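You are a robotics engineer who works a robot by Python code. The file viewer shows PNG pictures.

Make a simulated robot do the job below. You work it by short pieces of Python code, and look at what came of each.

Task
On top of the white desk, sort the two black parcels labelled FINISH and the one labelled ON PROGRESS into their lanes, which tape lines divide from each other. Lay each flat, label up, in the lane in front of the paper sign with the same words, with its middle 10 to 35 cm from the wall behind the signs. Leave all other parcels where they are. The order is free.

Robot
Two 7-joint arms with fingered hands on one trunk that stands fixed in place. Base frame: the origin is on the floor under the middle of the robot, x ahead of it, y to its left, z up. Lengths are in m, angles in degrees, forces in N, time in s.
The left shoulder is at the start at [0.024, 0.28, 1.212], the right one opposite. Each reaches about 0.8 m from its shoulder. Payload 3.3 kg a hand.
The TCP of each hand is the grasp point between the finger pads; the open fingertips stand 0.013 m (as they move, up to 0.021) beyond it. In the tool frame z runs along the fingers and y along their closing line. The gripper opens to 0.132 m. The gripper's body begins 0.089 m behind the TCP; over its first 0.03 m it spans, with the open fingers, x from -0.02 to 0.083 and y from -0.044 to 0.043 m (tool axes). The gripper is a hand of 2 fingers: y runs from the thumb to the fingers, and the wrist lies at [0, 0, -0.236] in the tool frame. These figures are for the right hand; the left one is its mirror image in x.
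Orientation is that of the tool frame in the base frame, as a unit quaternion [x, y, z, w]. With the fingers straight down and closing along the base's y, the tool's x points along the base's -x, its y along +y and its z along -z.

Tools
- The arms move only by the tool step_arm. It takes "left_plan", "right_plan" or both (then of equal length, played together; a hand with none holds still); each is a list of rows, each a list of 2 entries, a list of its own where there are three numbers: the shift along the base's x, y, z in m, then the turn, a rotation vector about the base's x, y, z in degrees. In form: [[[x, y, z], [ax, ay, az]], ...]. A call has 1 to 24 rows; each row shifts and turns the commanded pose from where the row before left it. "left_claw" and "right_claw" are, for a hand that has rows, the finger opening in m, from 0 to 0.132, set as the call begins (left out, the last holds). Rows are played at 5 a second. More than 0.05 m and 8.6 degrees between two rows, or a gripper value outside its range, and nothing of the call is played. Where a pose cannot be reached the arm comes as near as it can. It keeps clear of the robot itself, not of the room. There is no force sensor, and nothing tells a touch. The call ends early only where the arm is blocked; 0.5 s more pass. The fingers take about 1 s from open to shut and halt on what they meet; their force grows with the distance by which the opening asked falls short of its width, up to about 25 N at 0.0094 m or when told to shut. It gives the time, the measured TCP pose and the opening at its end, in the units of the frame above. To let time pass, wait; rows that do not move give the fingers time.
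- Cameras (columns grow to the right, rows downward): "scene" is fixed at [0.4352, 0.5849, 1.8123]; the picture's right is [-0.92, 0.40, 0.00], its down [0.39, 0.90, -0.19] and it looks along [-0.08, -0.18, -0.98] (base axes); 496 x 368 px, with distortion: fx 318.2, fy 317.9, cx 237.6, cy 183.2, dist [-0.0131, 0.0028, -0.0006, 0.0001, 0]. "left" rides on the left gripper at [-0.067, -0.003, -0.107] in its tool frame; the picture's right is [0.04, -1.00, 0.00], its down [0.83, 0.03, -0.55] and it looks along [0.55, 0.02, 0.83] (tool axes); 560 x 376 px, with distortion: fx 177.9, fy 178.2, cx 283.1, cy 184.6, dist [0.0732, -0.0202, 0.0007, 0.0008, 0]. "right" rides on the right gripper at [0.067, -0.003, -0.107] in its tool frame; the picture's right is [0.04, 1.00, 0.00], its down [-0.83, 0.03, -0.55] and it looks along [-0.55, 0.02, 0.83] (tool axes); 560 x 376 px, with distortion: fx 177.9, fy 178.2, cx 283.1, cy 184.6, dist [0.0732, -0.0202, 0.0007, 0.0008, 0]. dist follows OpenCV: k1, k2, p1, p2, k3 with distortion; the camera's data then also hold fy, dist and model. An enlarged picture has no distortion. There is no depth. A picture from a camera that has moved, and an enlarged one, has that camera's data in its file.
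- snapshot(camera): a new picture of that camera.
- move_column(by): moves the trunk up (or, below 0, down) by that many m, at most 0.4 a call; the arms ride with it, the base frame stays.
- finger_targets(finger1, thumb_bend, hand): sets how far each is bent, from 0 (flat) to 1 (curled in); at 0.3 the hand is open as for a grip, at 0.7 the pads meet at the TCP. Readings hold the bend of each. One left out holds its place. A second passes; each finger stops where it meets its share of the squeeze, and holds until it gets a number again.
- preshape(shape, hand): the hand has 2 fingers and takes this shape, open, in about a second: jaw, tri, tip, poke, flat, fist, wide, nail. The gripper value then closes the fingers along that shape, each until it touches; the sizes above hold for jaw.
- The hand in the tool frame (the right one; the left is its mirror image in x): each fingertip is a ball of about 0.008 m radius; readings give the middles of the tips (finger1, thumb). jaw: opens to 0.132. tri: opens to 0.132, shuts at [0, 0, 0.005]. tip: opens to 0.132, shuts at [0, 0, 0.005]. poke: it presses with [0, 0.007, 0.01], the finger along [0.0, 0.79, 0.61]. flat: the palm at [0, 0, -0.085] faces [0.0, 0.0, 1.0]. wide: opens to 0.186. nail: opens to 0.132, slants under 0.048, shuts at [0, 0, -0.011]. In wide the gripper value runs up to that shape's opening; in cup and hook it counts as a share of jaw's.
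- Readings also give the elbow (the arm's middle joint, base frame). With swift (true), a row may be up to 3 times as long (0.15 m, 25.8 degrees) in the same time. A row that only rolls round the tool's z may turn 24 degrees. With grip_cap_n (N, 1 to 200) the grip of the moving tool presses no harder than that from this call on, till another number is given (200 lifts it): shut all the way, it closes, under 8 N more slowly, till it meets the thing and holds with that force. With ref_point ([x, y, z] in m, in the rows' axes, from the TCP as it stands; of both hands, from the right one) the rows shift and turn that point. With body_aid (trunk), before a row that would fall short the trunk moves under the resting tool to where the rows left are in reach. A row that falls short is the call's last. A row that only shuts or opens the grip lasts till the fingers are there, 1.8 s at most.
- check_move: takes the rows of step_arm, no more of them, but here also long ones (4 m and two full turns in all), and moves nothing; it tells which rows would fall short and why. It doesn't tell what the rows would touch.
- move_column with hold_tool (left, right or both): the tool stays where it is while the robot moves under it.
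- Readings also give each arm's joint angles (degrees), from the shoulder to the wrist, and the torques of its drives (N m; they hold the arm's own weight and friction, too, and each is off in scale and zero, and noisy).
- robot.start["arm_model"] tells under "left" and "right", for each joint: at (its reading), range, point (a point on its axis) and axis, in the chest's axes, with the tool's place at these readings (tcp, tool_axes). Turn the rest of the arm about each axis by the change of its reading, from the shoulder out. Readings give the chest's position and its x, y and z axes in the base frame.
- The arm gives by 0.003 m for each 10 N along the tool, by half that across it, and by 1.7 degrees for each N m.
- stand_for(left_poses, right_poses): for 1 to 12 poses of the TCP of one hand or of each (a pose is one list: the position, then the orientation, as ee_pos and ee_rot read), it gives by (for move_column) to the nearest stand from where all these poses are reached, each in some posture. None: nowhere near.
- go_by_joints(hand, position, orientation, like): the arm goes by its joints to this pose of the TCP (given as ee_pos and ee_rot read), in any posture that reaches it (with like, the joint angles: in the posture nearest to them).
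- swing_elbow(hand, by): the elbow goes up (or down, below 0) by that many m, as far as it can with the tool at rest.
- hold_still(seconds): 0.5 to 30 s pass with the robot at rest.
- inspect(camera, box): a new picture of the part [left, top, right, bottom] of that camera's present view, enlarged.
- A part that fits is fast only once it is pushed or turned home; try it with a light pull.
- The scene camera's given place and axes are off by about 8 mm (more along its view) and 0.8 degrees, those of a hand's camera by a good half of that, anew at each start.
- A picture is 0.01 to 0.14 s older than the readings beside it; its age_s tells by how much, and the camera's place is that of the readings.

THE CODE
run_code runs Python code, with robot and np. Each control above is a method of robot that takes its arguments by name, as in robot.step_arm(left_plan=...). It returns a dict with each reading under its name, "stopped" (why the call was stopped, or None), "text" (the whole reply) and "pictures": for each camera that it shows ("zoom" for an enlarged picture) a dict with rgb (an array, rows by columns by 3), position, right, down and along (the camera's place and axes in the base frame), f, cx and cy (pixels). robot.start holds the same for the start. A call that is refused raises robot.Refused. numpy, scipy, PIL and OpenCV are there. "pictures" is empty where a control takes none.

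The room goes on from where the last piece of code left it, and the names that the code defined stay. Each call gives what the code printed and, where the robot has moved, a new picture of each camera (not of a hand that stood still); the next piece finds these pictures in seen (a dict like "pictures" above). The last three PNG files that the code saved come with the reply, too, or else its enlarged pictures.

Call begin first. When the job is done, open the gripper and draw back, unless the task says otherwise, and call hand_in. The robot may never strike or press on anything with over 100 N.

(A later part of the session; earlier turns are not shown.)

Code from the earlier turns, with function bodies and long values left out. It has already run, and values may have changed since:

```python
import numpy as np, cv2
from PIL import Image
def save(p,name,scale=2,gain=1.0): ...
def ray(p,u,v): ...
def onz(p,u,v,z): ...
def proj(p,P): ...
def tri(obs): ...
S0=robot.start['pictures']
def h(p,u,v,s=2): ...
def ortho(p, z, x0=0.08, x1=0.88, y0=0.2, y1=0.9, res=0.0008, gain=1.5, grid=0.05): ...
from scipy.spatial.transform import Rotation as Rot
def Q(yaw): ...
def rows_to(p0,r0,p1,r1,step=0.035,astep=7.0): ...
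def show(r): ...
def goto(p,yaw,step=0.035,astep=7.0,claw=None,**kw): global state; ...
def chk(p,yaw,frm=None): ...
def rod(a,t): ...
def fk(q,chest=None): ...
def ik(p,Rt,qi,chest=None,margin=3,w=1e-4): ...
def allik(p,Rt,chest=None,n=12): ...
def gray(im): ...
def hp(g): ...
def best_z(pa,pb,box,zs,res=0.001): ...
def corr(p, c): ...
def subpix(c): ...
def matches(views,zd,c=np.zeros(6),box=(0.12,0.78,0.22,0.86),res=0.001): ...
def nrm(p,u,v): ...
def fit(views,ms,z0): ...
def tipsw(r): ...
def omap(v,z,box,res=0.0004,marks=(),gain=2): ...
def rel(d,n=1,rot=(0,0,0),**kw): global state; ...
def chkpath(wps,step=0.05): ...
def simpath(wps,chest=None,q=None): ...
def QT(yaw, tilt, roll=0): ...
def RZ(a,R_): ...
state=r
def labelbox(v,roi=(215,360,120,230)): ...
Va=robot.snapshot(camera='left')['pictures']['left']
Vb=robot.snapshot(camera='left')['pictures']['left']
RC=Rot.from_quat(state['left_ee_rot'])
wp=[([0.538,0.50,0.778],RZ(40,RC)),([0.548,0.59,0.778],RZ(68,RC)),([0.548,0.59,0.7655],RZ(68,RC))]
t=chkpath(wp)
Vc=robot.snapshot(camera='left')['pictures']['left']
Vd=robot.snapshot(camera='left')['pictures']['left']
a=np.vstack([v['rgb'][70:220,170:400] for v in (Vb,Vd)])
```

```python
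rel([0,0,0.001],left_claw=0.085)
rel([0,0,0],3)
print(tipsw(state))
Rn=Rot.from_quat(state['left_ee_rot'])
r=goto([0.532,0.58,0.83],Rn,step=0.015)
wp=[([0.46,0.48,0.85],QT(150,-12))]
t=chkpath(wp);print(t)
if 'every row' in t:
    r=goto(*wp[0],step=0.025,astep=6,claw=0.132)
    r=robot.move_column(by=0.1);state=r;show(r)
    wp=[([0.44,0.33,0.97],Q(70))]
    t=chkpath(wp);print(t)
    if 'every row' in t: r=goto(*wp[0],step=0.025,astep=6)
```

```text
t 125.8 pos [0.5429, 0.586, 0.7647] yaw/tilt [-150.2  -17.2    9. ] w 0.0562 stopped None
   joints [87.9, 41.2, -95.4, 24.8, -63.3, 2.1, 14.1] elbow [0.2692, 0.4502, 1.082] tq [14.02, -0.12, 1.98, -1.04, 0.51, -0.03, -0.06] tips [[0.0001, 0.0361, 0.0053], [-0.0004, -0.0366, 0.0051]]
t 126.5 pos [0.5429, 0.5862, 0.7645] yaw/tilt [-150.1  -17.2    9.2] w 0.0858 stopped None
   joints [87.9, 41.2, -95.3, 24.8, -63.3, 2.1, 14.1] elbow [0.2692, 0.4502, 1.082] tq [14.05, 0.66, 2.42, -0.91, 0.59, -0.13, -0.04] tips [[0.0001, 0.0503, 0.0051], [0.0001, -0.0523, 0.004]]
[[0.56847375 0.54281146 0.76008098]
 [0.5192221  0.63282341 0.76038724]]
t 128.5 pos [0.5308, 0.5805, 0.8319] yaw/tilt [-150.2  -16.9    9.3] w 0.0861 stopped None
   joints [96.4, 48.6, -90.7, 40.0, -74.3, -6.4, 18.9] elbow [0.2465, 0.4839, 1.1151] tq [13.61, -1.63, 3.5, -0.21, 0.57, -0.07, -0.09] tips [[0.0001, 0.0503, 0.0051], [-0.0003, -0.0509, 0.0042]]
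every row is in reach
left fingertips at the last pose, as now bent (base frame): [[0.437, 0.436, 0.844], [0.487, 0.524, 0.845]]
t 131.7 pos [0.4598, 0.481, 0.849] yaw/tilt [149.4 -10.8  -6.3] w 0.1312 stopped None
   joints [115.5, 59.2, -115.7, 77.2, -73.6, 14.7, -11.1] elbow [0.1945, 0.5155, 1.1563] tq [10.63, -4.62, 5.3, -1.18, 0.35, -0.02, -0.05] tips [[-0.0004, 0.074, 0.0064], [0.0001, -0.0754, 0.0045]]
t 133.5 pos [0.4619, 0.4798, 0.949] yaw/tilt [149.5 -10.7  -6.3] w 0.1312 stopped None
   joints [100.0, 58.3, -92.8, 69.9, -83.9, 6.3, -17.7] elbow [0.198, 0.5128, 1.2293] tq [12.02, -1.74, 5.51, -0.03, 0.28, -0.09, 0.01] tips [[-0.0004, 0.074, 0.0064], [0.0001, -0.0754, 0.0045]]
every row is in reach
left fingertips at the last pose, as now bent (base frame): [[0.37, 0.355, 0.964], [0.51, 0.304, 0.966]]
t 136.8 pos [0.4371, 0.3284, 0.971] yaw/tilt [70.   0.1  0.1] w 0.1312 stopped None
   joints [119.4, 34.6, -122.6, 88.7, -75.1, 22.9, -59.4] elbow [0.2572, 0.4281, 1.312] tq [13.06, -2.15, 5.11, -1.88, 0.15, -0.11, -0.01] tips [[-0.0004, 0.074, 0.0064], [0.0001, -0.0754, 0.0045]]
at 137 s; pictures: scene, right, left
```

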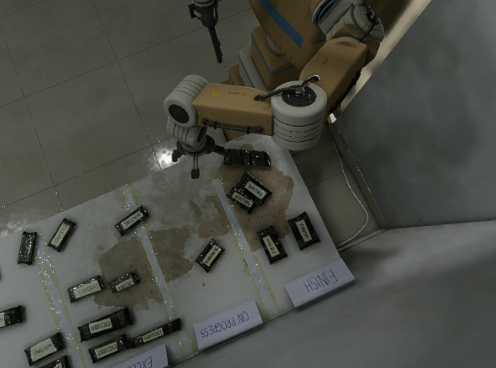

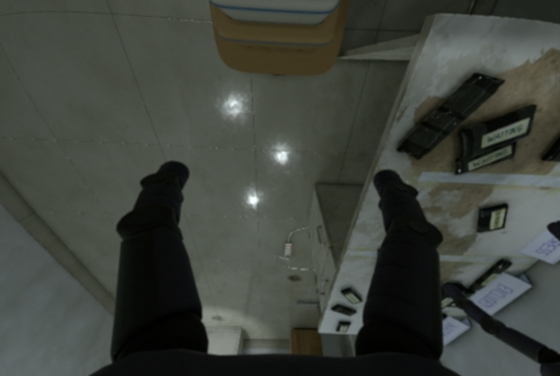

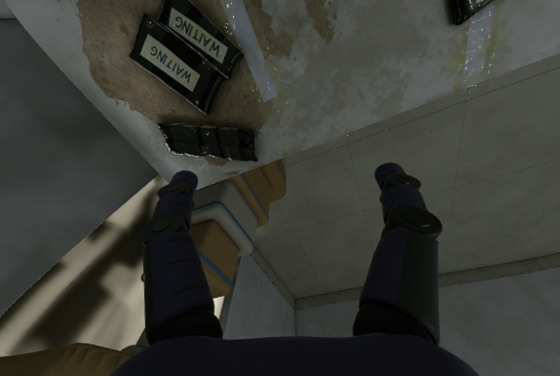

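```python
r=robot.hold_still(seconds=3);state=r
zz=robot.inspect(camera='scene',box=[100,125,380,368])['pictures']['zoom']
o=ortho(zz,0.755);Image.fromarray(o).save('a.png')
Image.fromarray(np.vstack([np.clip(S0['scene']['rgb']*1.5,0,255).astype(np.uint8)[120:],np.clip(robot.snapshot(camera='scene')['pictures']['scene']['rgb']*1.5,0,255).astype(np.uint8)[120:]])).resize((992,992)).save('b.png')
g=ortho(zz,0.755,gain=1,grid=0);m=(gray(g)<40).astype(np.uint8);m=cv2.morphologyEx(m,cv2.MORPH_CLOSE,np.ones((7,7)))
for c in cv2.findContours(m,cv2.RETR_EXTERNAL,cv2.CHAIN_APPROX_SIMPLE)[0]:
    (u,v),(w,hh),a=cv2.minAreaRect(c);x=0.08+u*0.0008;y=0.9-v*0.0008
    if w*hh>4000 and 0.5<y<0.75 and x<0.7: print('centre %.3f %.3f size %.3f %.3f, from wall %.3f'%(x,y,w*.0008,hh*.0008,0.841-y))
```

```text
centre 0.530 0.580 size 0.060 0.098, from wall 0.261
centre 0.225 0.629 size 0.110 0.088, from wall 0.212
centre 0.325 0.624 size 0.120 0.085, from wall 0.217
centre 0.113 0.544 size 0.367 0.066, from wall 0.297
at 140 s; pictures: scene, a.png, b.png
```

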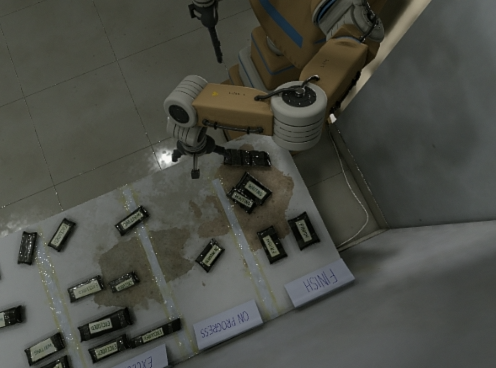

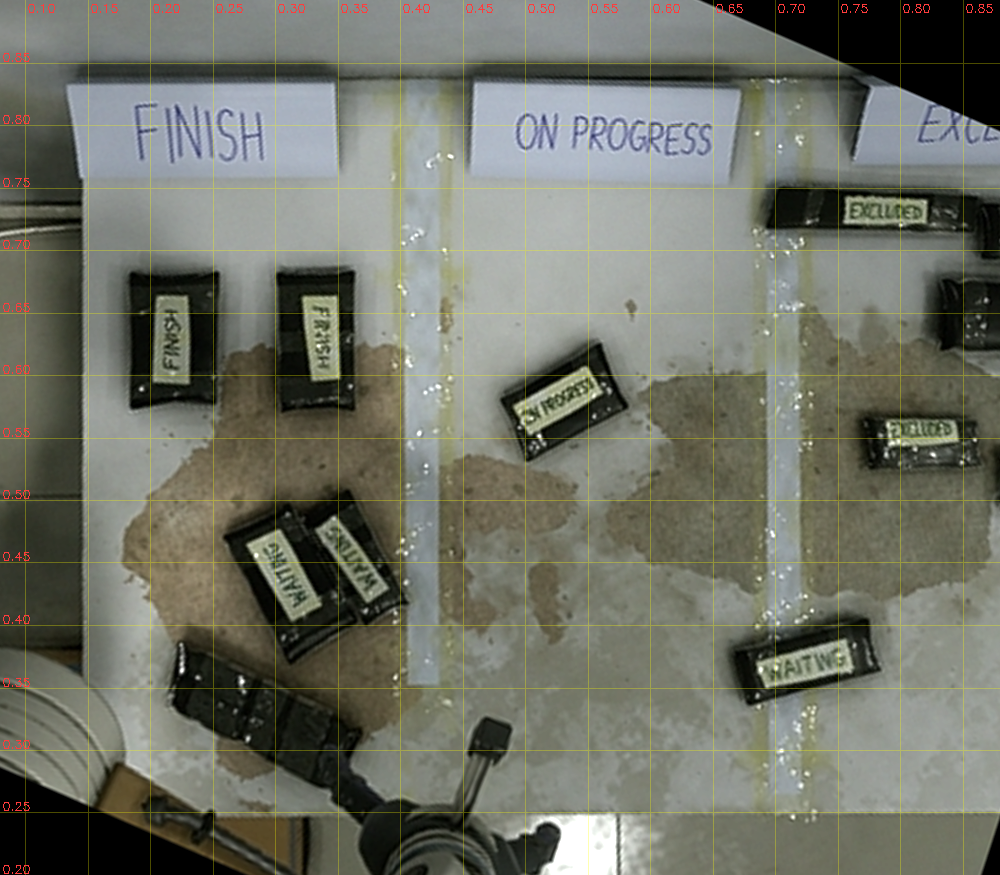

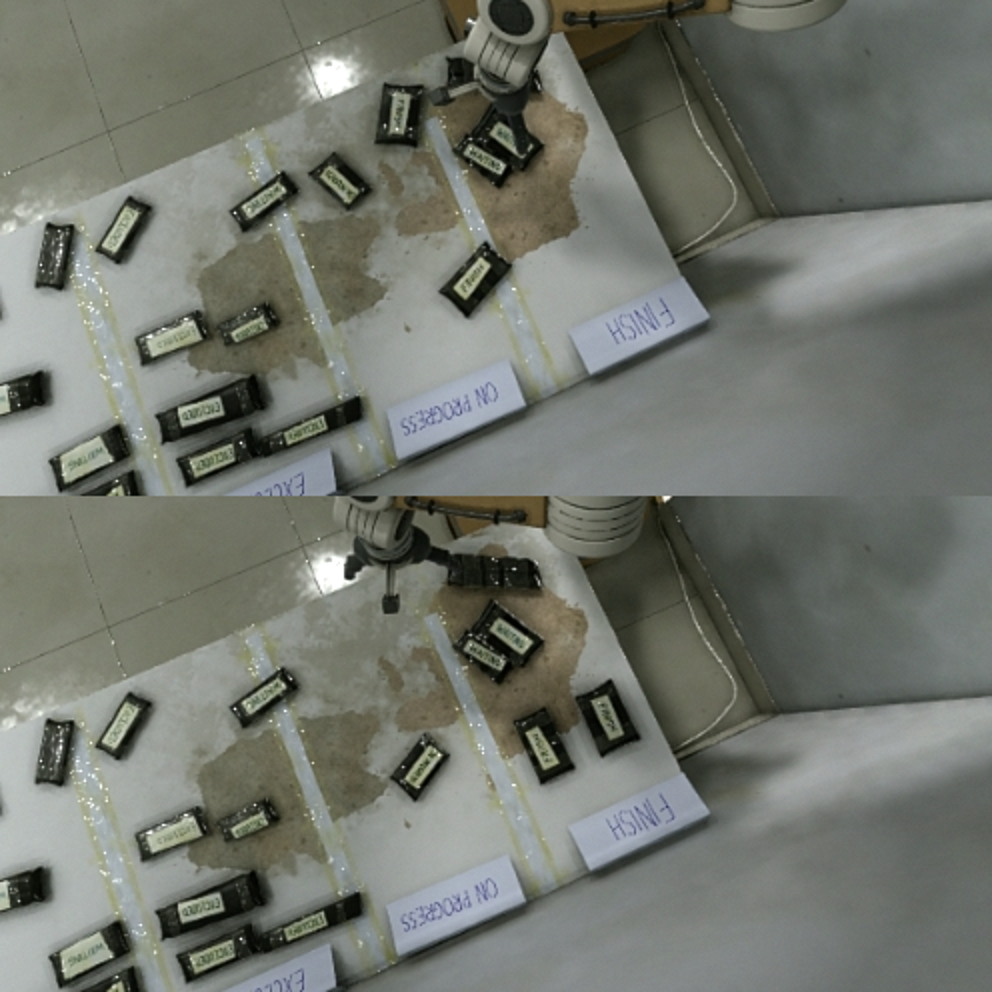

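Request:
hand_in()

```text
Handed in.
```

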